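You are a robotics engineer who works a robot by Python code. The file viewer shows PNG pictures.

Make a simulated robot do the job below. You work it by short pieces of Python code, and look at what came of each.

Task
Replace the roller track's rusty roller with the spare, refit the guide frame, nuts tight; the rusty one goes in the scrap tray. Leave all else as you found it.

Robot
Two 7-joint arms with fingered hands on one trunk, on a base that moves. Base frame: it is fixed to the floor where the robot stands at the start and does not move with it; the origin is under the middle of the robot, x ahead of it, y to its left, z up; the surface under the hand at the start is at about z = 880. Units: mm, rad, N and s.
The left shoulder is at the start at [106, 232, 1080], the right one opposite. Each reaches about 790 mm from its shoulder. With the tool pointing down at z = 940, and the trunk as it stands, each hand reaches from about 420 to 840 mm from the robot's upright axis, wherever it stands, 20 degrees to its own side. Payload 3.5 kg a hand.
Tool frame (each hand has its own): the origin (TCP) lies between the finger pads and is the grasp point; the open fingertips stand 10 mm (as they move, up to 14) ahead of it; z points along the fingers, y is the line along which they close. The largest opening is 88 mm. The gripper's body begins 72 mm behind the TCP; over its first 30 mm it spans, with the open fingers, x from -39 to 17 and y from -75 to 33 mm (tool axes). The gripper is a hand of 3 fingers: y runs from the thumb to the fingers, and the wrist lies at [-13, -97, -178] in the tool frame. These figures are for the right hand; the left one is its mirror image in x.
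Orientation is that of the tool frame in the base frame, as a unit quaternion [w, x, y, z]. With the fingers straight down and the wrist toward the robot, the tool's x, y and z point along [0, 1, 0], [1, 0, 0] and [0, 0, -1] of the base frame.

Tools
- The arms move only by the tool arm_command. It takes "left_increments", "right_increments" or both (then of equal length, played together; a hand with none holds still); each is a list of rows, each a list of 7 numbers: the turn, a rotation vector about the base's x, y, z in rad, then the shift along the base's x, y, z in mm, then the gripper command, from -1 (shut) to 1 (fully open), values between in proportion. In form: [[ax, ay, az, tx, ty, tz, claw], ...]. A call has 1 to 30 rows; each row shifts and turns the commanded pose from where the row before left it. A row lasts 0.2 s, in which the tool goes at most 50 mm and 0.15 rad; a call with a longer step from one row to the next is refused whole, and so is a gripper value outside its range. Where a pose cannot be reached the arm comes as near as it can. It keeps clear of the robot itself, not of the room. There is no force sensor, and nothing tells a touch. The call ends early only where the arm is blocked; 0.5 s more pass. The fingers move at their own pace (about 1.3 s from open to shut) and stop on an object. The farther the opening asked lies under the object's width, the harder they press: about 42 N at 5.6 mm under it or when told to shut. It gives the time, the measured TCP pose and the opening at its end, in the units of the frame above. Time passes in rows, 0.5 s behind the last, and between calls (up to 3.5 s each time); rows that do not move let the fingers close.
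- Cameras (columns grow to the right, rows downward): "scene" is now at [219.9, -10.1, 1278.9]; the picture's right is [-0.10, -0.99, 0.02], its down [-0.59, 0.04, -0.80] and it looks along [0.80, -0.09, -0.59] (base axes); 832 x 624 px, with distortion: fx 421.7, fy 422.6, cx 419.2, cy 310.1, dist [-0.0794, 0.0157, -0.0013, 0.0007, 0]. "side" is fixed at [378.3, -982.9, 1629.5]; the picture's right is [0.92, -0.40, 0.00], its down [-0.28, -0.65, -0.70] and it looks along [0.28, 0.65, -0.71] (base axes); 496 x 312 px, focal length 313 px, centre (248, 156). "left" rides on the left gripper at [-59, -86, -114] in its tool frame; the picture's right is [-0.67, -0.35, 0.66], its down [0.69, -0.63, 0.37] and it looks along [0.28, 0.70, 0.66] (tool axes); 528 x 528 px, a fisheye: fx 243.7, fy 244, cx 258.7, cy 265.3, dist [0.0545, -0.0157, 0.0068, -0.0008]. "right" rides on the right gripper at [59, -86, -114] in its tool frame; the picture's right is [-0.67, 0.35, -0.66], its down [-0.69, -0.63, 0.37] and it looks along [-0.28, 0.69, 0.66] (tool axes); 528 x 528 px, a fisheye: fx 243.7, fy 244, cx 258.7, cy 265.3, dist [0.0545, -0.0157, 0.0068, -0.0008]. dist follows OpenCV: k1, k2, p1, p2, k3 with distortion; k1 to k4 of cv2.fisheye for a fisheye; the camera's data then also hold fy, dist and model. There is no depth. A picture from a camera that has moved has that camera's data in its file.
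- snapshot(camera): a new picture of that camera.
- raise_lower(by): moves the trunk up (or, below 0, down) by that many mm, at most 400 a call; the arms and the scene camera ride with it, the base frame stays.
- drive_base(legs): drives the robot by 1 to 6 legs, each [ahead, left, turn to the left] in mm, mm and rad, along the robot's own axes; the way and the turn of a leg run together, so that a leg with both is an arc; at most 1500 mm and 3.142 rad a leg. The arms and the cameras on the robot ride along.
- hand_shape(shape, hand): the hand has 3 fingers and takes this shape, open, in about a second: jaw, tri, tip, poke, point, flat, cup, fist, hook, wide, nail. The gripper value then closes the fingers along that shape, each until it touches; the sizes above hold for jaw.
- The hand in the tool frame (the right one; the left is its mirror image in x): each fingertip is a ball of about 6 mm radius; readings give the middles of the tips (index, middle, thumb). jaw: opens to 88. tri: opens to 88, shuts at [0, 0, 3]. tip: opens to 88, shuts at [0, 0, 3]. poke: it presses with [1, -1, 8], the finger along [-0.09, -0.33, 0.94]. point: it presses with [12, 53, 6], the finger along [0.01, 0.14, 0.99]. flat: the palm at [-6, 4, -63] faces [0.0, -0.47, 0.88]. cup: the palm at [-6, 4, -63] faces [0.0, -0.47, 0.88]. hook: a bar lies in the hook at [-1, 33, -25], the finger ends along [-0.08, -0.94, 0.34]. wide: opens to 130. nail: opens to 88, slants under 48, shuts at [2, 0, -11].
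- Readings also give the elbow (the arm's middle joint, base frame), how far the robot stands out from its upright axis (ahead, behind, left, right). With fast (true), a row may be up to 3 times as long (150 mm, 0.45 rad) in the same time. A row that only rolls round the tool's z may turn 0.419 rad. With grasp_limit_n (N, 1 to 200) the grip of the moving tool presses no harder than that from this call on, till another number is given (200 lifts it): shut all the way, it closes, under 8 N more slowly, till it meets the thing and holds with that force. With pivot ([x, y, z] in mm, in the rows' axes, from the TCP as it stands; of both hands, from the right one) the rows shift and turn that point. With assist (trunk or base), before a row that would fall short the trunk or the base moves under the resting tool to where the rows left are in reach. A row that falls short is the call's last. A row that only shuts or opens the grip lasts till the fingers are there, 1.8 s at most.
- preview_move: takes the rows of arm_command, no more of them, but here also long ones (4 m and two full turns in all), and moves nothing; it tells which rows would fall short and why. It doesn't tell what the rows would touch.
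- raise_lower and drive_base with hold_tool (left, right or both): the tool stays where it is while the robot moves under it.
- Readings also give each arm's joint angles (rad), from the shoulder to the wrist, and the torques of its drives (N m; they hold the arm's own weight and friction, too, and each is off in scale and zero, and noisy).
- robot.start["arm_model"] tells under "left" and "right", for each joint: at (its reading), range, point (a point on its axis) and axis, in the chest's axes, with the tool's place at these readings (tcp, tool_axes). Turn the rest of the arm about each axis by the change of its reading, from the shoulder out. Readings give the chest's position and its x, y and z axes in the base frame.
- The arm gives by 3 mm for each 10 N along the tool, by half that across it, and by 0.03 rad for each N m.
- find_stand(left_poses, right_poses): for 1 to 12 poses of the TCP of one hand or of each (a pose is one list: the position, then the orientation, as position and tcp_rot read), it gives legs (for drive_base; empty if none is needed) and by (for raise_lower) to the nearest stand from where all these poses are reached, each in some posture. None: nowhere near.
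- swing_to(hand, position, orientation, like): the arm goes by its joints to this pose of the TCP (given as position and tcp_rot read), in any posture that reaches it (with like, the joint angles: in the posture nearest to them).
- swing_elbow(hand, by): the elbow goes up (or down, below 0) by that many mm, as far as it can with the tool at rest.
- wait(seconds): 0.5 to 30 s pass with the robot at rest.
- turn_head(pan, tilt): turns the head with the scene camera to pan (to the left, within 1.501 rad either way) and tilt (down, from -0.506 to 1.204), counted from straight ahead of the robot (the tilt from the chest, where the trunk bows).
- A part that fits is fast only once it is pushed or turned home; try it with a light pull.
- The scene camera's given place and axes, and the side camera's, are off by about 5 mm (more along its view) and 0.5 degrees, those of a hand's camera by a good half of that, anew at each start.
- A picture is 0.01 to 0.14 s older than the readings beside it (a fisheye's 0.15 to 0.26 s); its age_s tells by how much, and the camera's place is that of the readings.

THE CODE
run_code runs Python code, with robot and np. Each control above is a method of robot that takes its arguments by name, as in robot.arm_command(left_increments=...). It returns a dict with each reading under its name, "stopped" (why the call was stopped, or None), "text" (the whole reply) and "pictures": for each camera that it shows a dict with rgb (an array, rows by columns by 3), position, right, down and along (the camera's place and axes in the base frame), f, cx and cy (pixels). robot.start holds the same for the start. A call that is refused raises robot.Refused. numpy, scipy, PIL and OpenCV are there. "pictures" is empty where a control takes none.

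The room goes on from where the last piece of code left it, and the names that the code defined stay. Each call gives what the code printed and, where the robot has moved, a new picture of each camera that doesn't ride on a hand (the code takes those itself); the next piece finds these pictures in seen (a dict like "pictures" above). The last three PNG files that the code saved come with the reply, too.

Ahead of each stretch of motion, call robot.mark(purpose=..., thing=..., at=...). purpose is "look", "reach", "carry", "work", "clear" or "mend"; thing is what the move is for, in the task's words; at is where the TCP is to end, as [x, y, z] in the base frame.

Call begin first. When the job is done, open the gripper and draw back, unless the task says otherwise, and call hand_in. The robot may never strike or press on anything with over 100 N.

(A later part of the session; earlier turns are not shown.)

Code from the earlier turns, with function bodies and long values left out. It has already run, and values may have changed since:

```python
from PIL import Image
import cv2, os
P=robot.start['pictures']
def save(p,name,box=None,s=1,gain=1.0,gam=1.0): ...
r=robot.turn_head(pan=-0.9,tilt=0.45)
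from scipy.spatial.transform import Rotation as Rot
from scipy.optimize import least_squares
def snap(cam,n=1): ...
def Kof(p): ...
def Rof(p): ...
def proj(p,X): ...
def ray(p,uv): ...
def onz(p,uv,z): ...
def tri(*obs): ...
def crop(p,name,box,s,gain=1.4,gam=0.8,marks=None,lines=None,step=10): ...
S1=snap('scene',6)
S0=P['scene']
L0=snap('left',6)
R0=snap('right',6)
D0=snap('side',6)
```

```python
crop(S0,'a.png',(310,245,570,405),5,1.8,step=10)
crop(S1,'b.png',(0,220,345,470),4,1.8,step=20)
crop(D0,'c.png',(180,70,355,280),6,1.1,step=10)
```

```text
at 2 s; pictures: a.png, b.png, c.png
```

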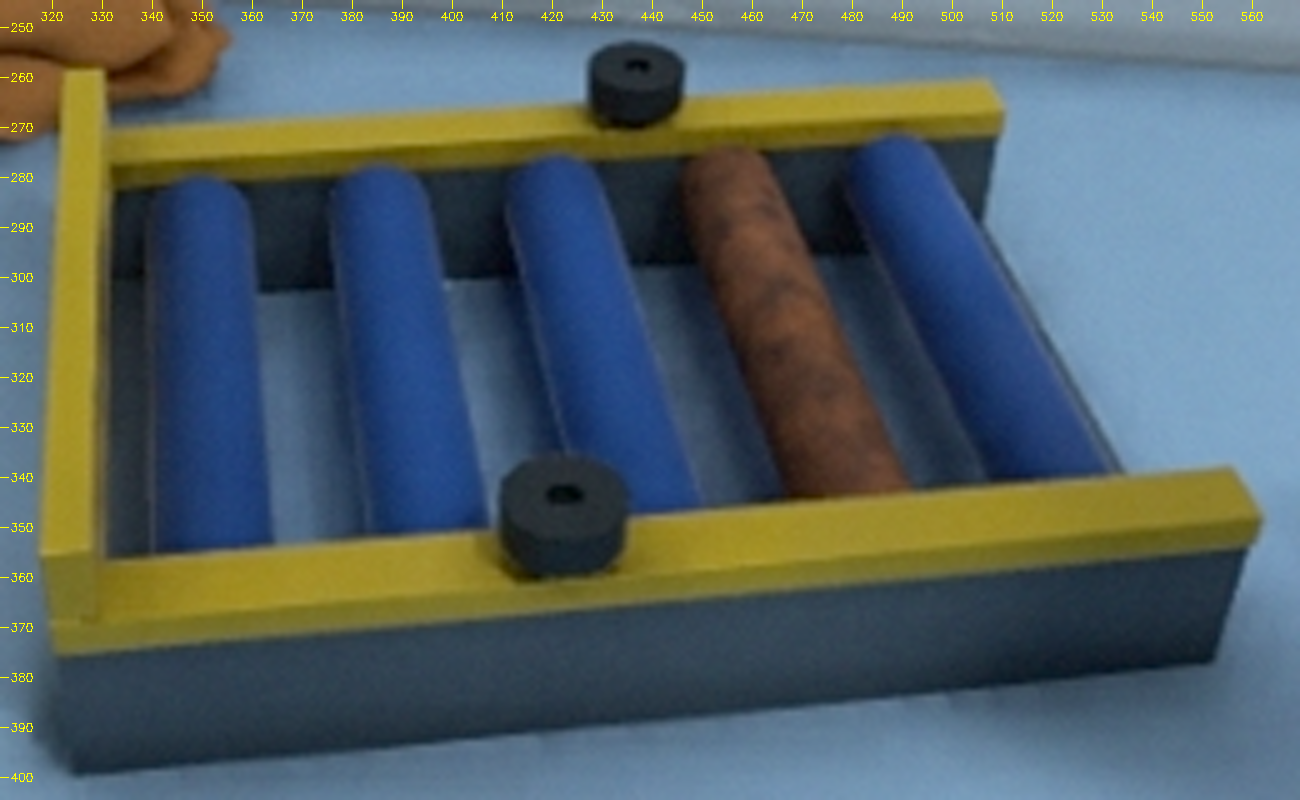

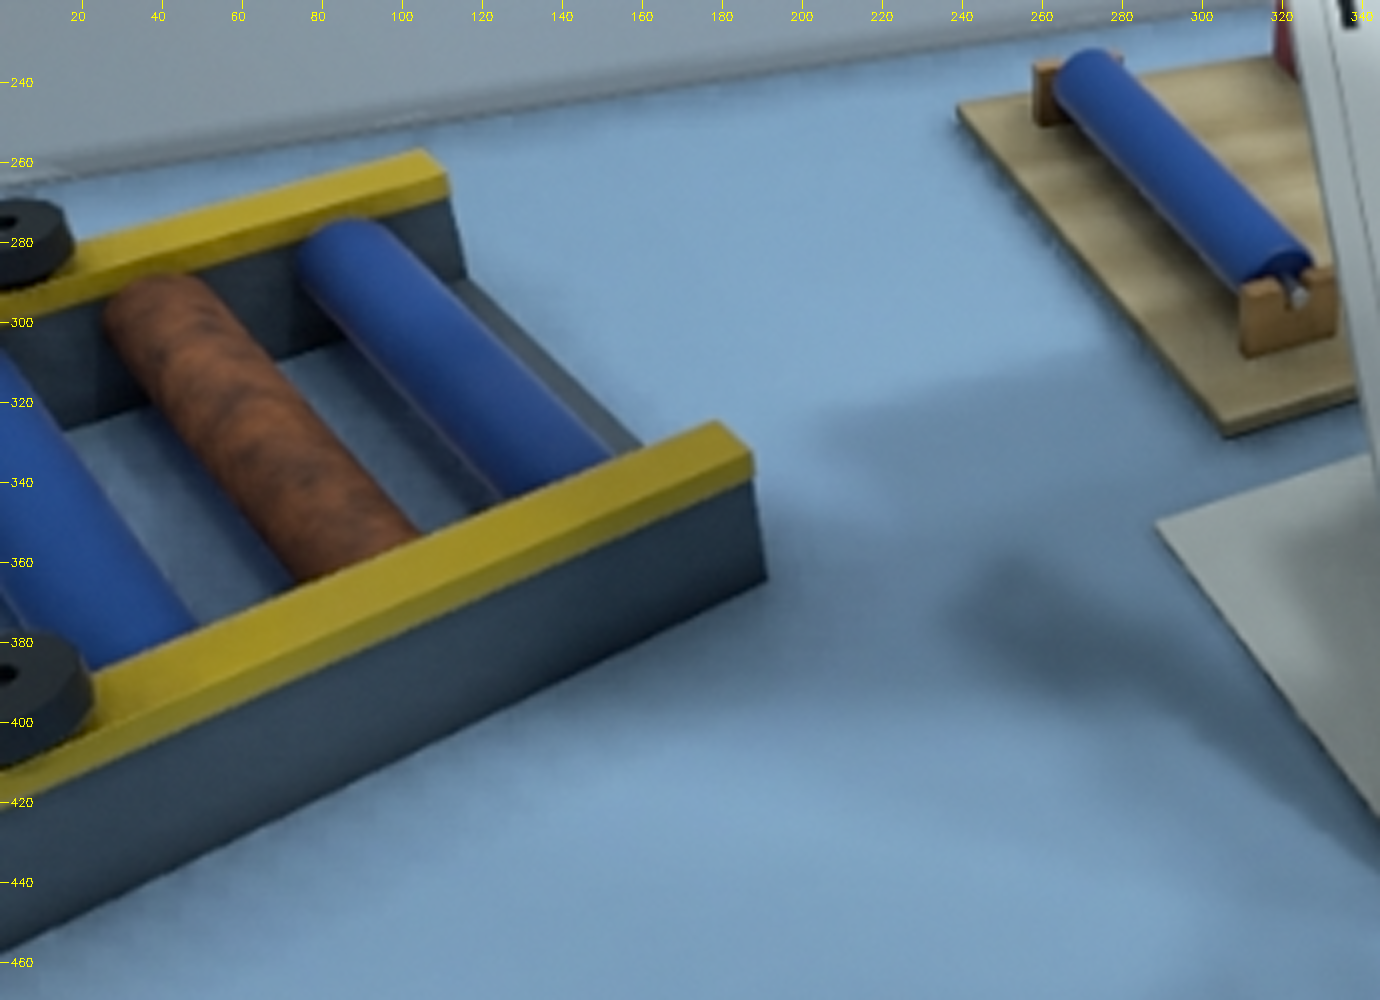

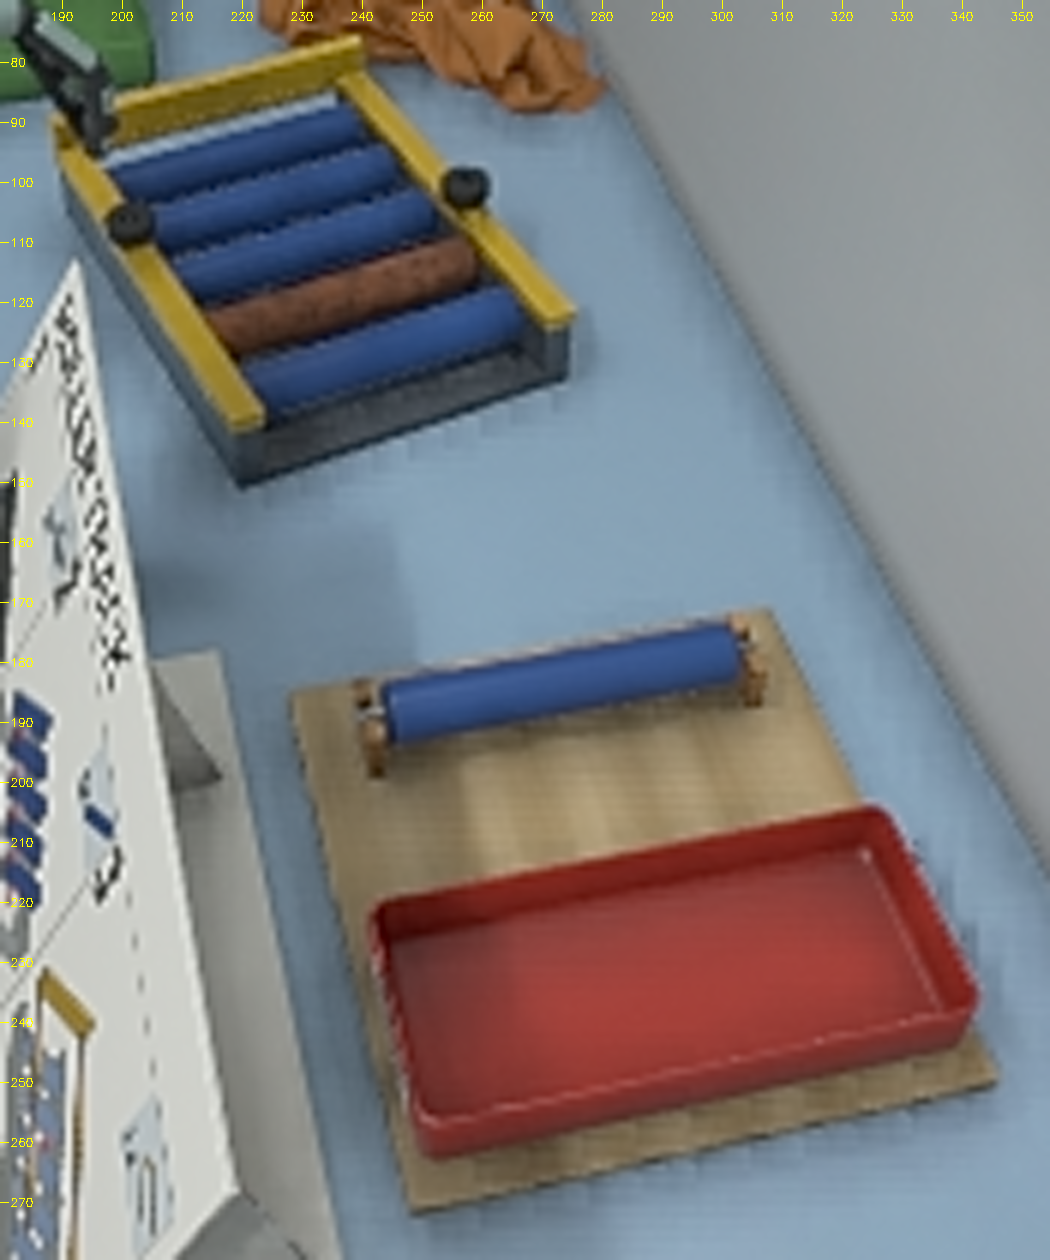

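```python
for p,n in((S0,'scene'),(S1,'scene'),(L0,'left'),(R0,'right'),(D0,'side')): p['cam']=n
def px(box,s,X,Y): return (box[0]+(X+.5)/s-.5, box[1]+(Y+.5)/s-.5)
s0=lambda X,Y:(S0,px((310,245),5,X,Y)); l0=lambda X,Y:(L0,px((290,70),6,X,Y)); r0=lambda X,Y:(R0,px((30,90),6,X,Y)); s1=lambda X,Y:(S1,px((0,220),4,X,Y)); d0=lambda X,Y:(D0,px((180,70),6,X,Y))
OBS={
'nutN':[s0(564,493),l0(959,627),r0(396,620),s1(7,674)],
'nutF':[s0(637,66),l0(484,275),r0(957,447),s1(6,222)],
'NRi':[s0(1231,466),l0(1240,233),r0(897,1083),s1(717,421),d0(266,413)],
'NRo':[s0(1262,514),r0(858,1137),s1(753,452),d0(236,420)],
'FRo':[s0(988,80),l0(685,97),r0(1191,707),s1(424,149),d0(578,309)],
'FRi':[s0(1004,111),l0(727,108),r0(1165,738),s1(447,174),d0(549,316)],
'ENl':[s0(41,553),l0(668,1040),r0(88,343)],
'ENr':[s0(95,550),l0(695,1003),r0(106,364)],
'EFl':[s0(64,70),l0(99,655),r0(630,108)],
'EFr':[s0(103,69),l0(124,630),r0(650,128)],
'BNl':[s0(73,775),l0(703,1165),r0(85,522)],
'BNr':[s0(1214,660),r0(795,1190),s1(768,579),d0(241,490)],
'brdFL':[s1(955,107),d0(770,608)],
'brdNL':[s1(1224,424),d0(290,692)],
'card':[s1(1155,524),d0(219,650),(R0,(194.5,351.5))],
}
for k,o in OBS.items(): print(k,*tri(*o))
CAL={c:np.zeros(6) for c in('scene','left','right','side')}
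def cal(p,c=None):
    c=CAL[p['cam']] if c is None else c
    q=dict(p); R=Rof(p); 
    u,_,vt=np.linalg.svd(R); R=u@vt
    q['position']=np.array(p['position'])+c[:3]@R
    R2=Rot.from_rotvec(c[3:]).as_matrix().T@R
    q['right'],q['down'],q['along']=R2
    return q
SIG={'scene':[4,4,6,.007,.007,.007],'side':[4,4,6,.007,.007,.007],'left':[2,2,3,.004,.004,.004],'right':[2,2,3,.004,.004,.004]}
def BA(OBS,fixed=[]):
    keys=list(OBS); cams=list(CAL)
    x0=np.concatenate([CAL[c] for c in cams]+[tri(*OBS[k])[0] for k in keys])
    def f(x):
        res=[x[6*i:6*i+6]/SIG[c] for i,c in enumerate(cams)]
        cache={}
        def g(p):
            if id(p) not in cache: i=cams.index(p['cam']); cache[id(p)]=cal(p,x[6*i:6*i+6])
            return cache[id(p)]
        for j,k in enumerate(keys):
            for p,uv in OBS[k]: res.append((proj(g(p),x[24+3*j:27+3*j])[0]-uv)/0.6)
        for p,uv,X,sg in fixed: res.append((proj(g(p),X)[0]-uv)/sg)
        return np.concatenate(res)
    s=least_squares(f,x0,x_scale='jac')
    for i,c in enumerate(cams): CAL[c]=s.x[6*i:6*i+6].copy()
    return {k:s.x[24+3*j:27+3*j] for j,k in enumerate(keys)},s
PT,s=BA(OBS)
for k in PT: print(k,PT[k],[np.round(proj(cal(p),PT[k])[0]-uv,1) for p,uv in OBS[k]])
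print({c:(v[:3],v[3:]*57.3) for c,v in CAL.items()})
```

```text
nutN [589.46 -60.88 955.72] [array([ 2.3, -0. ]), array([1.7, 2. ]), array([ 2.1, -1.3]), array([-4.2,  1.3])]
nutF [ 791.7  -104.61  955.4 ] [array([ 1.5, -0.9]), array([1.8, 2.2]), array([ 1.6, -1. ]), array([-2.7,  0.4])]
NRi [ 612.5  -238.07  932.57] [array([2.5, 0.6]), array([-0.2,  3.1]), array([ 2.7, -0.7]), array([0.5, 0.7]), array([-0.3, -1. ])]
NRo [ 594.1  -238.3   930.52] [array([1.3, 1.7]), array([ 2.5, -1.7]), array([-0.6,  2. ]), array([-0.4, -0.2])]
FRo [ 812.35 -227.1   933.39] [array([ 1.8, -0.1]), array([0.6, 2.7]), array([ 2. , -0.6]), array([0. , 0.7]), array([-0.1, -0.8])]
FRi [ 793.01 -227.27  932.7 ] [array([1.8, 0. ]), array([0.9, 2.6]), array([ 2.2, -1.4]), array([-0.2,  0.6]), array([-0.2, -0.4])]
ENl [572.98  59.04 958.7 ] [array([1.4, 0.4]), array([1. , 2.1]), array([ 1.2, -1.8])]
ENr [573.43  48.66 959.06] [array([-0. ,  0.1]), array([1.9, 2. ]), array([ 1.8, -1.6])]
EFl [791.58  72.84 959.27] [array([ 0.8, -0.6]), array([1.6, 2.2]), array([ 1.3, -1.5])]
EFr [792.33  61.55 958.61] [array([ 0.5, -0.5]), array([1.7, 2. ]), array([ 1.3, -1.5])]
BNl [578.19  61.37 880.95] [array([ 1.1, -0.2]), array([1.5, 2.7]), array([ 1.7, -1.8])]
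BNr [ 595.06 -238.05  877.74] [array([1.4, 1.5]), array([ 1.7, -1.2]), array([0.3, 2.2]), array([-0. , -0.6])]
brdFL [ 821.18 -443.88  886.51] [array([0.8, 0.8]), array([ 0.3, -0.6])]
brdNL [ 566.12 -397.22  887.06] [array([0.9, 0.8]), array([ 0.3, -0.5])]
card [ 541.44 -349.81  879.4 ] [array([1.8, 1.8]), array([-0.4, -0.2]), array([ 1.3, -1.8])]
nutN [590.86 -62.11 954.18] [array([0.5, 0.2]), array([ 0.1, -0.1]), array([0.4, 0.5]), array([-0.7,  0.1])]
nutF [ 793.33 -105.96  955.04] [array([ 0.1, -0.4]), array([0.2, 0.1]), array([0.2, 0.2]), array([-0.2,  0.2])]
NRi [ 609.45 -237.07  936.69] [array([-0.3, -0. ]), array([-0.3,  0.2]), array([-0.1,  0.5]), array([ 0.2, -0.3]), array([-0.1, -0.3])]
NRo [ 590.2  -238.29  936.61] [array([-0.2,  0.3]), array([ 0.3, -0. ]), array([-0.1, -0.3]), array([-0.5,  0.3])]
FRo [ 807.79 -226.14  937.91] [array([-0.1, -0.1]), array([-0.1, -0. ]), array([-0. , -0.1]), array([0.2, 0.2]), array([-0.1, -0.1])]
FRi [ 788.9  -226.6   936.81] [array([-0.,  0.]), array([ 0.3, -0.1]), array([ 0.2, -0.8]), array([0.1, 0.2]), array([-0. ,  0.4])]
ENl [574.17  58.33 957.53] [array([0.5, 0.3]), array([-0.5, -0.2]), array([-0.6, -0.2])]
ENr [575.11  47.64 957.28] [array([-0.7,  0.1]), array([ 0.3, -0.4]), array([0.3, 0.2])]
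EFl [794.44  72.04 958.09] [array([ 0.3, -0. ]), array([-0. ,  0.3]), array([ 0. , -0.2])]
EFr [795.17  60.57 957.46] [array([0. , 0.1]), array([0.1, 0.1]), array([ 0.1, -0.2])]
BNl [579.88  60.74 878.5 ] [array([ 0.2, -0.3]), array([0.1, 0.6]), array([0.2, 0. ])]
BNr [ 592.2  -238.02  883.7 ] [array([-0.4, -0.1]), array([-0.4,  0.2]), array([ 0.3, -0.2]), array([ 0.3, -0.1])]
brdFL [ 816.68 -441.09  892.55] [array([0.1, 0.1]), array([ 0.1, -0.2])]
brdNL [ 562.68 -394.93  892.23] [array([0.1, 0. ]), array([ 0.1, -0.1])]
card [ 540.05 -348.31  884.75] [array([ 0.4, -0.1]), array([0.1, 0.1]), array([-0.3, -0.4])]
{'scene': (array([ 2.86,  0.52, -4.78]), array([ 0.11,  0.02, -0.03])), 'left': (array([1.31, 0.69, 0.24]), array([-0.19,  0.14,  0.17])), 'right': (array([ 1.7 , -0.17,  1.84]), array([0.23, 0.23, 0.14])), 'side': (array([-0.81, -1.59,  0.64]), array([ 0.21, -0.18, -0.13]))}
at 2 s; pictures: none, as the robot has not moved
```

```python
def Rz(a): return Rot.from_rotvec([0,0,a]).as_matrix()
names=['x','y','yaw','zt','W','L','rw','zr','et','ze','nu','nv','zn','Wb','Lb']
m0=dict(x=692,y=-83,yaw=0.06,zt=881,W=110,L=150,rw=20,zr=937,et=10,ze=958,nu=100,nv=28,zn=955,Wb=108,Lb=150)
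def model(m):
    T=lambda u,v,z: np.array([m['x'],m['y'],0])+Rz(m['yaw'])@np.array([u,v,z])
    W,L=m['W'],m['L']
    return dict(nutN=T(-m['nu'],m['nv'],m['zn']),nutF=T(m['nu'],-m['nv'],m['zn']),NRi=T(-W+m['rw'],-L,m['zr']),NRo=T(-W,-L,m['zr']),FRo=T(W,-L,m['zr']),FRi=T(W-m['rw'],-L,m['zr']),
      ENl=T(-W,L,m['ze']),ENr=T(-W,L-m['et'],m['ze']),EFl=T(W,L,m['ze']),EFr=T(W,L-m['et'],m['ze']),BNl=T(-m['Wb'],m['Lb'],m['zt']),BNr=T(-m['Wb'],-m['Lb'],m['zt']))
cams=list(CAL)
def f(x):
    m=dict(zip(names,x[30:])); M=model(m)
    res=[x[6*i:6*i+6]/SIG[c] for i,c in enumerate(cams)]
    res.append(x[24:30]/[1,1,1,.004,.004,.004])
    cc={}
    for p in (S0,S1,L0,R0,D0):
        i=cams.index(p['cam']); cc[id(p)]=cal(p,x[6*i:6*i+6]+(x[24:30] if p is S1 else 0))
    for k in M:
        for p,uv in OBS[k]: res.append((proj(cc[id(p)],M[k])[0]-uv)/0.5)
    return np.concatenate(res)
s=least_squares(f,np.concatenate([np.zeros(30),[m0[n] for n in names]]),x_scale='jac')
m=dict(zip(names,s.x[30:])); print({k:round(v,3) for k,v in m.items()}, np.sqrt(np.mean(s.fun**2)))
for i,c in enumerate(cams): CAL[c]=s.x[6*i:6*i+6].copy()
print({c:(v[:3],v[3:]*57.3) for c,v in CAL.items()},s.x[24:27],s.x[27:30]*57.3)
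cov=np.linalg.inv(s.jac.T@s.jac); print(dict(zip(names,np.round(np.sqrt(np.diag(cov))[30:],2))))
for k,v in model(m).items(): print(k,v)
zt=m['zt']; cS0,cS1,cL0,cR0,cD0=[cal(p) for p in (S0,S1,L0,R0,D0)]
print('table edge',[onz(cS0,uv,zt) for uv in((0,510),(400,563),(800,588))])
print('table back',[onz(cS0,uv,zt) for uv in((170,235),(400,247),(600,262))])
print('green', tri((cS0,(235,327)),(cL0,(305,270)),(cR0,(57,103))), tri((cS0,(131,495)),(cL0,(372,415))), tri((cS0,(42,310)),(cL0,(195,345))))
print('green rim', onz(cL0,(210,455),zt+30))
print('card top L', tri((cS0,(779,229)),(cS1,(314,173)),(cD0,(192.5,113)),(cR0,(312,353))))
print('card top R', tri((cS1,(549,162)),(cD0,(219,268)),(cR0,(424,494))))
print('card bot L', tri((cS0,(715,551)),(cS1,(367,450)),(cR0,(118,440))))
print('red rim',[onz(cD0,uv,zt+38) for uv in((242,220),(326,204),(343,236),(249,258))])
print('red floor',[onz(cD0,uv,zt+10) for uv in((245,226),(324,212),(337,238))])
```

```text
{'x': np.float64(691.046), 'y': np.float64(-83.848), 'yaw': np.float64(0.056), 'zt': np.float64(880.306), 'W': np.float64(109.731), 'L': np.float64(148.856), 'rw': np.float64(19.667), 'zr': np.float64(935.637), 'et': np.float64(11.029), 'ze': np.float64(957.737), 'nu': np.float64(99.982), 'nv': np.float64(27.623), 'zn': np.float64(954.295), 'Wb': np.float64(105.47), 'Lb': np.float64(149.908)} 0.6552162527787465
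{'scene': (array([ 2.5 ,  0.42, -4.53]), array([ 0.02,  0.07, -0.03])), 'left': (array([2.46, 0.86, 0.8 ]), array([-0.27,  0.21,  0.1 ])), 'right': (array([ 2.57, -0.34,  0.42]), array([ 0.13,  0.17, -0.01])), 'side': (array([-1.15, -0.99, -0.22]), array([ 0.14, -0.12, -0.07]))} [ 0.32 -0.43 -1.16] [ 0.02  0.04 -0.11]
{'x': np.float64(3.0), 'y': np.float64(1.58), 'yaw': np.float64(0.0), 'zt': np.float64(3.46), 'W': np.float64(0.77), 'L': np.float64(0.96), 'rw': np.float64(0.46), 'zr': np.float64(3.07), 'et': np.float64(0.41), 'ze': np.float64(2.91), 'nu': np.float64(0.78), 'nv': np.float64(0.34), 'zn': np.float64(2.94), 'Wb': np.float64(0.97), 'Lb': np.float64(1.03)}
nutN [589.66 -61.92 954.29]
nutF [ 792.43 -105.78  954.29]
NRi [ 609.53 -237.55  935.64]
NRo [ 589.9  -238.66  935.64]
FRo [ 809.01 -226.27  935.64]
FRi [ 789.37 -227.38  935.64]
ENl [573.08  58.57 957.74]
ENr [573.71  47.56 957.74]
EFl [792.2   70.97 957.74]
EFr [792.82  59.95 957.74]
BNl [577.28  59.86 880.31]
BNr [ 594.21 -239.47  880.31]
table edge [array([446.6 , 376.53, 880.31]), array([376.44, -20.96, 880.31]), array([ 311.8 , -377.82,  880.31])]
table back [array([1054.14,  425.41,  880.31]), array([969.09, -58.39, 880.31]), array([ 890.25, -446.97,  880.31])]
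green (array([675.94, 184.15, 922.13]), [array([-0.1,  0.2]), array([-0.5, -0.7]), array([-0.5,  0.4])]) (array([435.95, 221.75, 918.57]), [array([ 2.7, -0.8]), array([-1. ,  1.5])]) (array([717.73, 469.29, 933.42]), [array([-1.1, -0.2]), array([ 0.5, -0.3])])
green rim [497.82 546.63 910.31]
card top L (array([ 498.22, -344.91, 1146.02]), [array([-5. , -4.1]), array([ 3.5, -0.6]), array([-0.2,  0.5]), array([-2.5,  1.1])])
card top R (array([ 423.08, -753.87, 1146.81]), [array([ 2.7, -1.1]), array([-0.8, -0.3]), array([-1.3, -2.2])])
card bot L (array([ 351.36, -315.69,  885.2 ]), [array([0.7, 0.1]), array([ 1.8, -0.4]), array([-0.8, -1.6])])
red rim [array([ 547.08, -546.06,  918.31]), array([ 781.7 , -590.3 ,  918.31]), array([ 765.9 , -692.5 ,  918.31]), array([ 521.36, -652.44,  918.31])]
red floor [array([ 553.92, -549.87,  890.31]), array([ 776.99, -596.18,  890.31]), array([ 763.09, -679.81,  890.31])]
at 2 s; pictures: none, as the robot has not moved
```

```python
R0m=np.array([[0,1,0],[1,0,0],[0,0,-1.]]).T
def Rq(q): return Rot.from_quat([q[1],q[2],q[3],q[0]]).as_matrix()
def qR(R): q=Rot.from_matrix(R).as_quat(); return [q[3],q[0],q[1],q[2]]
def Rdown(psi): return Rz(np.radians(psi))@R0m
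last=r
def pose(h,r=None):
    r=r or last; return np.array(r[h+'_position']),Rq(r[h+'_tcp_rot'])
nutN=model(m)['nutN']; nutF=model(m)['nutF']
for h in('left','right'):
  for nm,n in(('N',nutN),('F',nutF)):
    p,R=pose(h); d=n+[0,0,-8]-p
    for sg in(1,-1):
        rows=[[0,0,0,*d,0]]+[[0,0,sg*np.radians(10),0,0,0,0]]*20
        o=robot.preview_move(**{h+'_increments':rows})
        print(h,nm,sg,o['text'][:600].replace('\n',' | '));print()
```

```text
left N 1 left hand would fall short: row 8, 9, 10, 11, 12, 13, 14, 15, 16, 17, 18, 19, 20, 21 (row 8: the arm would meet the robot's body; short by 1.0 mm and 0.087 rad; no clear posture reaches the last pose from here; it does with the base 71.0 mm ahead and -71.0 to the left; it does with the tool turned by [-0.227, -0.471, 0.0] rad about the base axes; with assist the robot looks for a place from which the rows are in reach) | left fingertips at the last pose, as now bent (base frame): [[540.0, -73.0, 945.0], [544.0, -86.0, 944.0], [635.0, -43.0, 946.0]]

left N -1 left hand would fall short: row 14, 15, 16, 17, 18, 19, 20, 21 (row 14: the arm is stretched; short by 2.0 mm and 0.087 rad; no clear posture reaches the last pose from here; it does with the base 200.0 mm ahead and 0.0 to the left; with assist the robot looks for a place from which the rows are in reach) | left fingertips at the last pose, as now bent (base frame): [[543.0, -39.0, 945.0], [538.0, -52.0, 944.0], [635.0, -78.0, 946.0]]

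left F 1 left hand would fall short: row 1, 2, 3, 4, 5, 6, 7, 8, 9, 10, 11, 12, 13, 14, 15, 16, 17, 18, 19, 20, 21 (row 1: the arm is stretched; short by 101.0 mm and 0.0 rad; no clear posture reaches the last pose from here; it does with the base 450.0 mm ahead and 0.0 to the left; with assist the robot looks for a place from which the rows are in reach) | left fingertips at the last pose, as now bent (base frame): [[743.0, -117.0, 945.0], [747.0, -130.0, 944.0], [838.0, -87.0, 946.0]]

left F -1 left hand would fall short: row 1, 2, 3, 4, 5, 6, 7, 8, 9, 10, 11, 12, 13, 14, 15, 16, 17, 18, 19, 20, 21 (row 1: the arm is stretched; short by 101.0 mm and 0.0 rad; no clear posture reaches the last pose from here; it does with the base 450.0 mm ahead and 0.0 to the left; with assist the robot looks for a place from which the rows are in reach) | left fingertips at the last pose, as now bent (base frame): [[746.0, -83.0, 945.0], [740.0, -96.0, 944.0], [838.0, -121.0, 946.0]]

right N 1 right hand would fall short: row 6, 7, 8, 9, 10, 11, 12, 13, 14, 15, 16, 17, 18, 19, 20, 21 (row 6: joint 7 at its end (1 is at the shoulder); short by 1.0 mm and 0.087 rad; no clear posture reaches the last pose from here; it does with the base 100.0 mm ahead and 0.0 to the left; it does with the tool turned by [0.175, -0.489, 0.0] rad about the base axes; with assist the robot looks for a place from which the rows are in reach) | right fingertips at the last pose, as now bent (base frame): [[545.0, -82.0, 946.0], [540.0, -69.0, 945.0], [637.0, -43.0, 947.0]]

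right N -1 right hand would fall short: row 14, 15, 16, 17, 18, 19, 20, 21 (row 14: the arm would meet the robot's body; short by 1.0 mm and 0.105 rad; the last pose is in reach with the trunk moved by -50.0 mm; with assist the robot looks for a place from which the rows are in reach) | right fingertips at the last pose, as now bent (base frame): [[542.0, -48.0, 946.0], [546.0, -35.0, 945.0], [637.0, -77.0, 947.0]]

right F 1 right hand would fall short: row 1, 2, 3, 4, 5, 6, 7, 8, 9, 10, 11, 12, 13, 14, 15, 16, 17, 18, 19, 20, 21 (row 1: joint 7 at its end (1 is at the shoulder); short by 22.0 mm and 0.0 rad; no clear posture reaches the last pose from here; it does with the base 300.0 mm ahead and 0.0 to the left; with assist the robot looks for a place from which the rows are in reach) | right fingertips at the last pose, as now bent (base frame): [[748.0, -126.0, 946.0], [742.0, -113.0, 945.0], [840.0, -87.0, 947.0]]

right F -1 right hand would fall short: row 1, 2, 3, 4, 5, 6, 7, 8, 9, 10, 11, 12, 13, 14, 15, 16, 17, 18, 19, 20, 21 (row 1: joint 7 at its end (1 is at the shoulder); short by 22.0 mm and 0.0 rad; no clear posture reaches the last pose from here; it does with the base 300.0 mm ahead and 0.0 to the left; with assist the robot looks for a place from which the rows are in reach) | right fingertips at the last pose, as now bent (base frame): [[745.0, -92.0, 946.0], [749.0, -79.0, 945.0], [840.0, -121.0, 947.0]]
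at 2 s; pictures: scene, side
```

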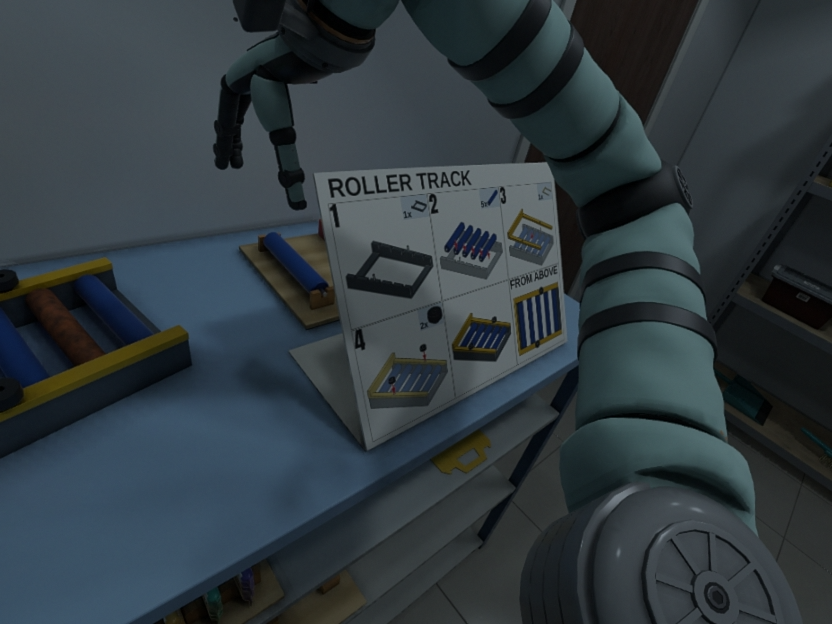

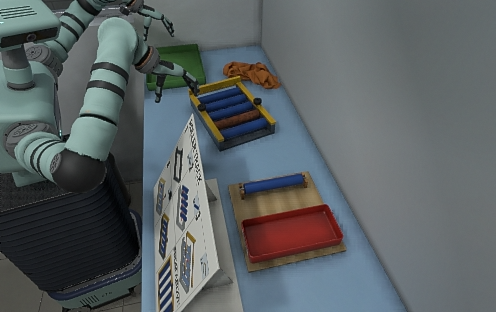

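```python
crop(D0,'a.png',(0,0,220,312),4,1.6,step=20)
crop(L0,'b.png',(340,320,528,528),5,1.8,step=20)
crop(R0,'c.png',(0,320,200,528),5,1.8,step=20)
def P7(p,R): return [*map(float,p),*qR(R)]
for h in('right','left'):
  for rng in((-60,-20,20,60),(-30,0,30,60,90),(-90,-60,-30,0,30)):
    o=robot.find_stand(**{h+'_poses':[P7(n+[0,0,-8],Rdown(a)) for n in(nutN,nutF) for a in rng]})
    print(h,rng,o['text'][:300])
```

```text
right (-60, -20, 20, 60) legs: [[75.0, -75.0, 0.0], [0.0, 0.0, 1.047]]
by: -100.0
right (-30, 0, 30, 60, 90) legs: [[75.0, -75.0, 0.0], [0.0, 0.0, 1.047]]
by: 200.0
right (-90, -60, -30, 0, 30) legs: [[0.0, 0.0, 1.047]]
by: 0.0
left (-60, -20, 20, 60) legs: [[75.0, -225.0, 0.0], [0.0, 0.0, -0.262]]
by: -100.0
left (-30, 0, 30, 60, 90) legs: [[75.0, -225.0, 0.0], [0.0, 0.0, -0.262]]
by: -100.0
left (-90, -60, -30, 0, 30) legs: [[75.0, -150.0, 0.0], [0.0, 0.0, -0.262]]
by: -100.0
at 2 s; pictures: scene, side, a.png, b.png, c.png
```

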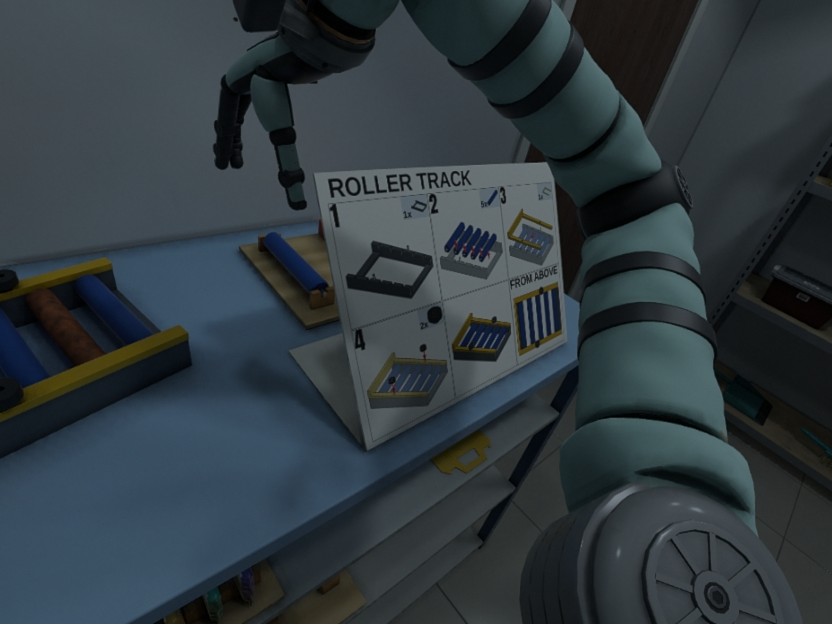

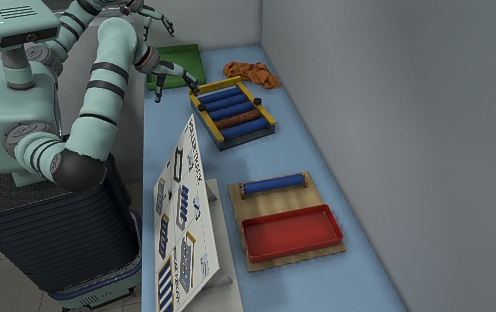

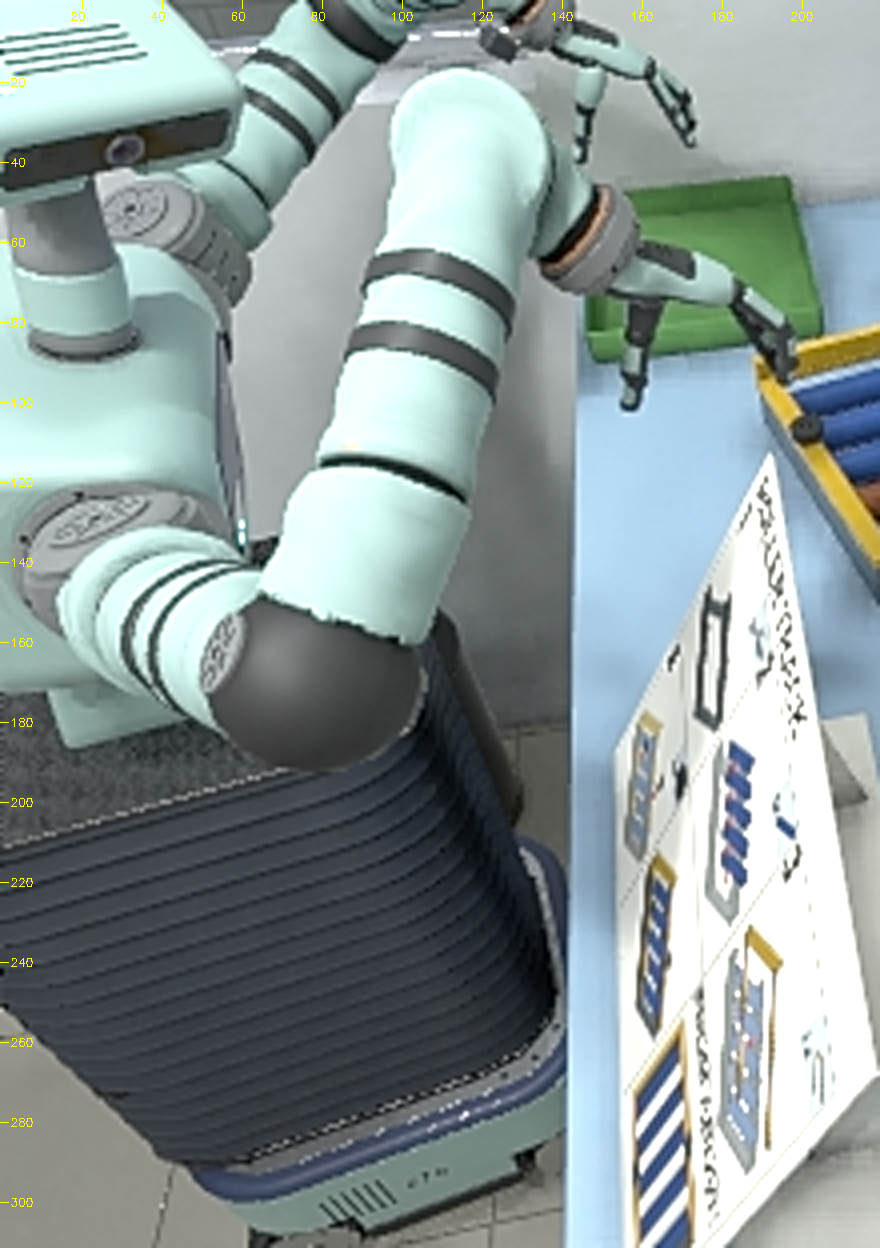

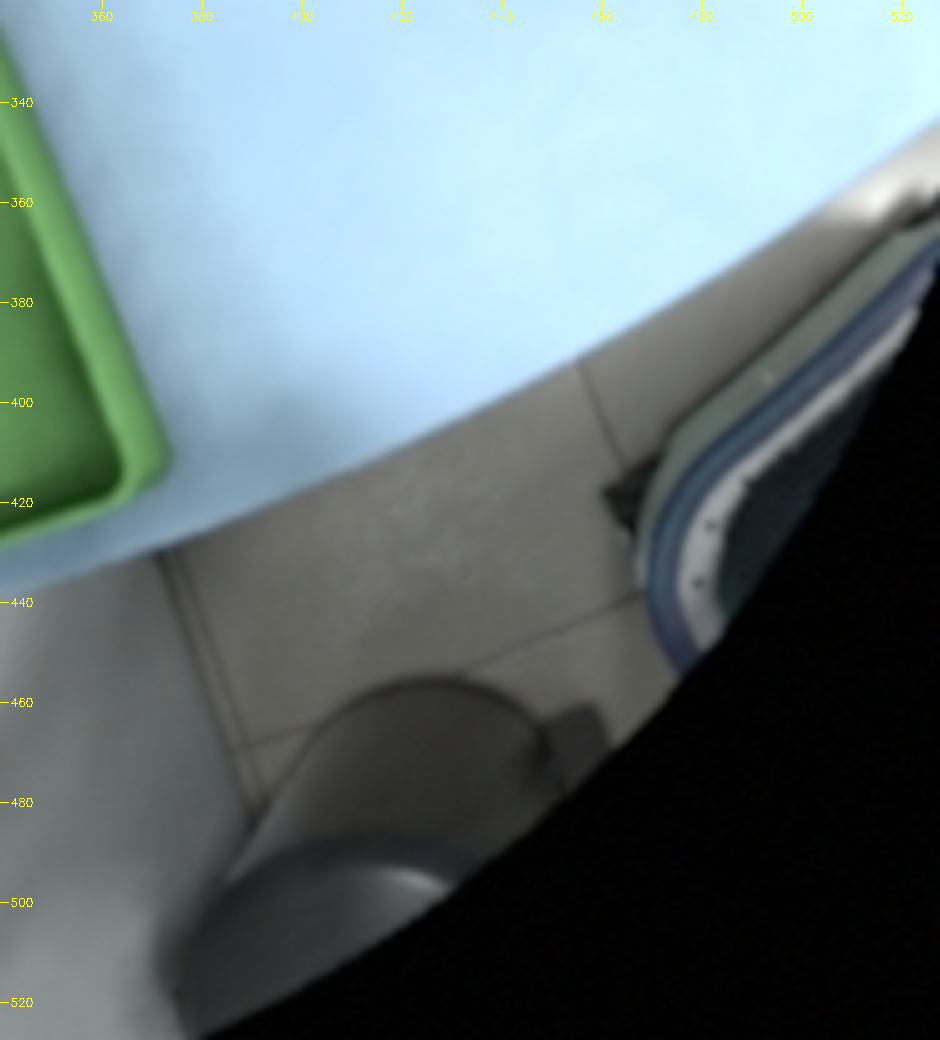

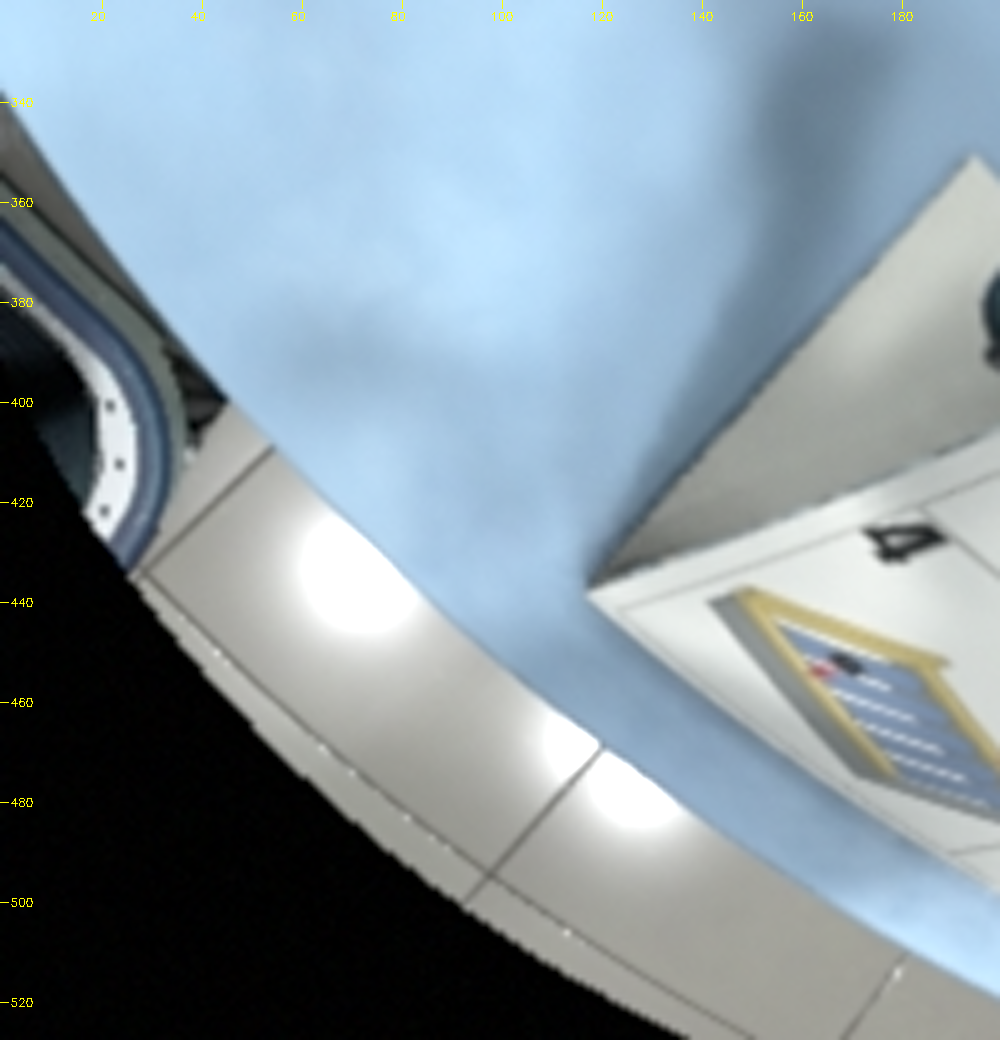

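```python
AM=robot.start['arm_model']
def skew(a): return np.array([[0,-a[2],a[1]],[a[2],0,-a[0]],[-a[1],a[0],0]])
ARM={}
for h in AM:
    a=AM[h]; ax=np.array(a['axis']); ax/=np.linalg.norm(ax,axis=1)[:,None]
    Rt=np.array(a['tool_axes']).T; u,_,vt=np.linalg.svd(Rt)
    ARM[h]=dict(at=np.array(a['at']),lim=np.array(a['range']),pt=np.array(a['point']),ax=ax,tcp=np.array(a['tcp']),Rt=u@vt,K=[skew(v) for v in ax])
def chest(r=None):
    r=r or last; C=np.array(r['chest axes']).T; u,_,vt=np.linalg.svd(C); return np.array(r['chest position']),u@vt
def fk(h,q,ch):
    A=ARM[h]; t,R=ch[0].copy(),ch[1].copy(); pts=[];axs=[]
    for i in range(7):
        pts.append(t+R@A['pt'][i]); axs.append(R@A['ax'][i])
        d=q[i]-A['at'][i]; K=A['K'][i]; Ri=np.eye(3)+np.sin(d)*K+(1-np.cos(d))*K@K
        t=t+R@(A['pt'][i]-Ri@A['pt'][i]); R=R@Ri
    return t+R@A['tcp'],R@A['Rt'],np.array(pts),np.array(axs)
def logR(R):
    c=np.clip((np.trace(R)-1)/2,-1,1); a=np.arccos(c); v=np.array([R[2,1]-R[1,2],R[0,2]-R[2,0],R[1,0]-R[0,1]])/2
    return v if a<1e-6 else (v*a/np.sin(a) if a<3.1 else Rot.from_matrix(R).as_rotvec())
def ik(h,p,R,q,ch,it=60,mar=0.06,cen=0.02):
    q=np.array(q,float); lim=ARM[h]['lim']; lo=lim[:,0]+mar; hi=lim[:,1]-mar; mid=(lo+hi)/2; hw=(hi-lo)/2
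    for k in range(it):
        t,Rr,pts,axs=fk(h,q,ch); e=np.r_[(p-t)/300,logR(R@Rr.T)]
        J=np.vstack([np.cross(axs,t-pts).T/300,axs.T]); W=np.ones(7)
        g=-cen*((q-mid)/hw)**5*(k<it-15)*4
        for z in range(3):
            Jw=J*W; Ji=Jw.T@np.linalg.inv(Jw@Jw.T+1e-3*np.eye(6)); dq=W*(Ji@e+(np.eye(7)-Ji@Jw)@g)
            b=((q>=hi-1e-6)&(dq>0))|((q<=lo+1e-6)&(dq<0))
            if not b.any(): break
            W[b]=0
        dq*=min(1,0.3/max(np.abs(dq).max(),1e-9)); q=np.clip(q+dq,lo,hi)
        if np.linalg.norm(e)<1e-3 and np.abs(dq).max()<2e-3: break
    t,Rr,pts,axs=fk(h,q,ch)
    return q,np.linalg.norm(p-t)+300*np.linalg.norm(logR(R@Rr.T)),pts
ch0=chest()
for h in ARM:
    t,R,pts,_=fk(h,last[h+'_joint angles'],ch0); print(t,last[h+'_position'],pts)
def stand(x,y,hd,dz=0): 
    R=Rz(np.radians(hd)); return (np.array([x,y,dz])+R@ch0[0],R@ch0[1])
# card as point cloud
cTL,cTR,cBL=np.array([498,-345,1146.]),np.array([423,-754,1146.]),np.array([351,-316,885.])
card=np.array([cBL+a*(cTL-cBL)+b*(cTR-cTL) for a in np.linspace(0,1,12) for b in np.linspace(0,1,18)])
def segd(Pc,a,b):
    d=b-a; t=np.clip((Pc-a)@d/(d@d),0,1); return np.linalg.norm(Pc-a-t[:,None]*d,axis=1).min()
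def cardclr(pts,p): 
    L=[pts[1],pts[3],pts[4],pts[5],pts[6]]
    return min(min(segd(card,L[i],L[i+1]) for i in range(4))-55, segd(card,pts[6],p)-40)
def sweep(h,n,ch,q0=None):
    q0=np.array(last[h+'_joint angles']) if q0 is None else q0
    p=n+[0,0,-3]; q,e,pts=ik(h,p,Rdown(-20 if h=='right' else -30),q0,ch,150)
    if e>2: return None
    out=[]
    for sg in(-1,1):
        a=-20 if h=='right' else -30; qq=q; cl=cardclr(pts,p)
        while abs(a)<220:
            q2,e,pt=ik(h,p,Rdown(a+sg*10),qq,ch,30)
            if e>2: break
            a+=sg*10; qq=q2; cl=min(cl,cardclr(pt,p))
        out+=[a,round(cl)]
    return out
for st in[(0,0,0,0),(100,-18,-10,0),(100,-18,-10,100),(100,-18,-10,200),(115,70,-10,0),(115,70,-10,150),(85,-100,-10,0),(85,-100,-10,150)]:
    ch=stand(*st); print(st,[(h,nm,sweep(h,n,ch)) for h in('right','left') for nm,n in(('N',nutN),('F',nutF))])
```

```text
[ 513.71  175.16 1128.72] [518.8, 175.0, 1126.5] [[  81.9   172.   1058.16]
 [ 106.07  231.09 1079.54]
 [ 162.1   295.86 1108.37]
 [ 308.36  427.19 1189.88]
 [ 357.92  359.4  1236.27]
 [ 416.44  187.79 1306.34]
 [ 449.67  187.8  1262.51]]
[ 474.01 -267.71 1158.88] [477.0, -268.2, 1156.9] [[  81.93 -174.1  1058.14]
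 [ 106.13 -233.41 1079.1 ]
 [ 139.59 -312.54 1107.09]
 [ 235.43 -483.25 1190.36]
 [ 291.96 -430.79 1247.4 ]
 [ 377.07 -280.54 1336.6 ]
 [ 410.17 -280.54 1292.77]]
(0, 0, 0, 0) [('right', 'N', [-120, 95, 40, 32]), ('right', 'F', None), ('left', 'N', [-120, 273, 70, 148]), ('left', 'F', None)]
(100, -18, -10, 0) [('right', 'N', [-220, -4, 50, -1]), ('right', 'F', [-40, 55, 10, 11]), ('left', 'N', [-150, 273, 60, 153]), ('left', 'F', [-80, 314, 40, 228])]
(100, -18, -10, 100) [('right', 'N', [-220, 1, 60, 44]), ('right', 'F', [-40, 69, 20, 17]), ('left', 'N', [-170, 273, 70, 148]), ('left', 'F', [-80, 314, 40, 228])]
(100, -18, -10, 200) [('right', 'N', [-220, 30, 210, 56]), ('right', 'F', [-20, 104, 20, 61]), ('left', 'N', [-220, 209, 50, 162]), ('left', 'F', [-70, 314, 30, 232])]
(115, 70, -10, 0) [('right', 'N', [-220, 14, 40, 24]), ('right', 'F', [-60, 60, 10, 24]), ('left', 'N', [-160, 273, 50, 162]), ('left', 'F', [-70, 314, 10, 252])]
(115, 70, -10, 150) [('right', 'N', [-220, 27, 50, 51]), ('right', 'F', [-60, 97, 20, 53]), ('left', 'N', [-200, 240, 60, 153]), ('left', 'F', [-60, 314, 0, 266])]
(85, -100, -10, 0) [('right', 'N', [-100, 71, 50, -9]), ('right', 'F', None), ('left', 'N', [-140, 273, 70, 148]), ('left', 'F', [-90, 314, 60, 225])]
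(85, -100, -10, 150) [('right', 'N', [-90, 119, 60, 55]), ('right', 'F', None), ('left', 'N', [-180, 263, 20, 204]), ('left', 'F', [-80, 314, 60, 213])]
at 2 s; pictures: none, as the robot has not moved
```

```python
for z in(150,200,250,300):
    print(z,onz(cL0,(474,408),z),onz(cL0,(500,381),z),onz(cL0,(468,440),z),onz(cR0,(20,375),z),onz(cR0,(36,400),z),onz(cR0,(33,425),z),onz(cD0,(48,297),z),onz(cD0,(100,287),z))
print('skirt top',[onz(cD0,uv,z) for z in(800,900) for uv in((0,211),(70,192),(106,172))])
crop(S0,'a.png',(610,260,760,400),8,1.8,step=10)
crop(S1,'b.png',(230,220,350,340),9,1.8,step=10)
crop(D0,'c.png',(222,160,322,220),12,1.1,step=10)
```

```text
150 [229.85 116.25 150.  ] [244.07 -19.88 150.  ] [139.57 200.01 150.  ] [237.65 -60.7  150.  ] [ 203.95 -166.4   150.  ] [ 114.61 -210.47  150.  ] [-249.93 -106.31  150.  ] [ -25.74 -152.87  150.  ]
200 [239.13 116.23 200.  ] [252.69 -13.65 200.  ] [152.98 196.15 200.  ] [244.64 -67.3  200.  ] [ 212.44 -168.3   200.  ] [ 127.07 -210.42  200.  ] [-228.74 -135.88  200.  ] [ -12.12 -180.88  200.  ]
250 [248.41 116.2  250.  ] [261.31  -7.43 250.  ] [166.4  192.28 250.  ] [251.63 -73.91 250.  ] [ 220.93 -170.21  250.  ] [ 139.54 -210.36  250.  ] [-207.55 -165.46  250.  ] [   1.5  -208.88  250.  ]
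300 [257.68 116.18 300.  ] [269.94  -1.21 300.  ] [179.82 188.42 300.  ] [258.62 -80.51 300.  ] [ 229.42 -172.11  300.  ] [ 152.  -210.3  300. ] [-186.36 -195.03  300.  ] [  15.12 -236.88  300.  ]
skirt top [array([-119.94, -137.62,  800.  ]), array([  87.02, -143.37,  800.  ]), array([207.21, -97.03, 800.  ]), array([ -60.04, -239.3 ,  900.  ]), array([ 122.  , -244.36,  900.  ]), array([ 227.71, -203.6 ,  900.  ])]
at 2 s; pictures: a.png, b.png, c.png
```

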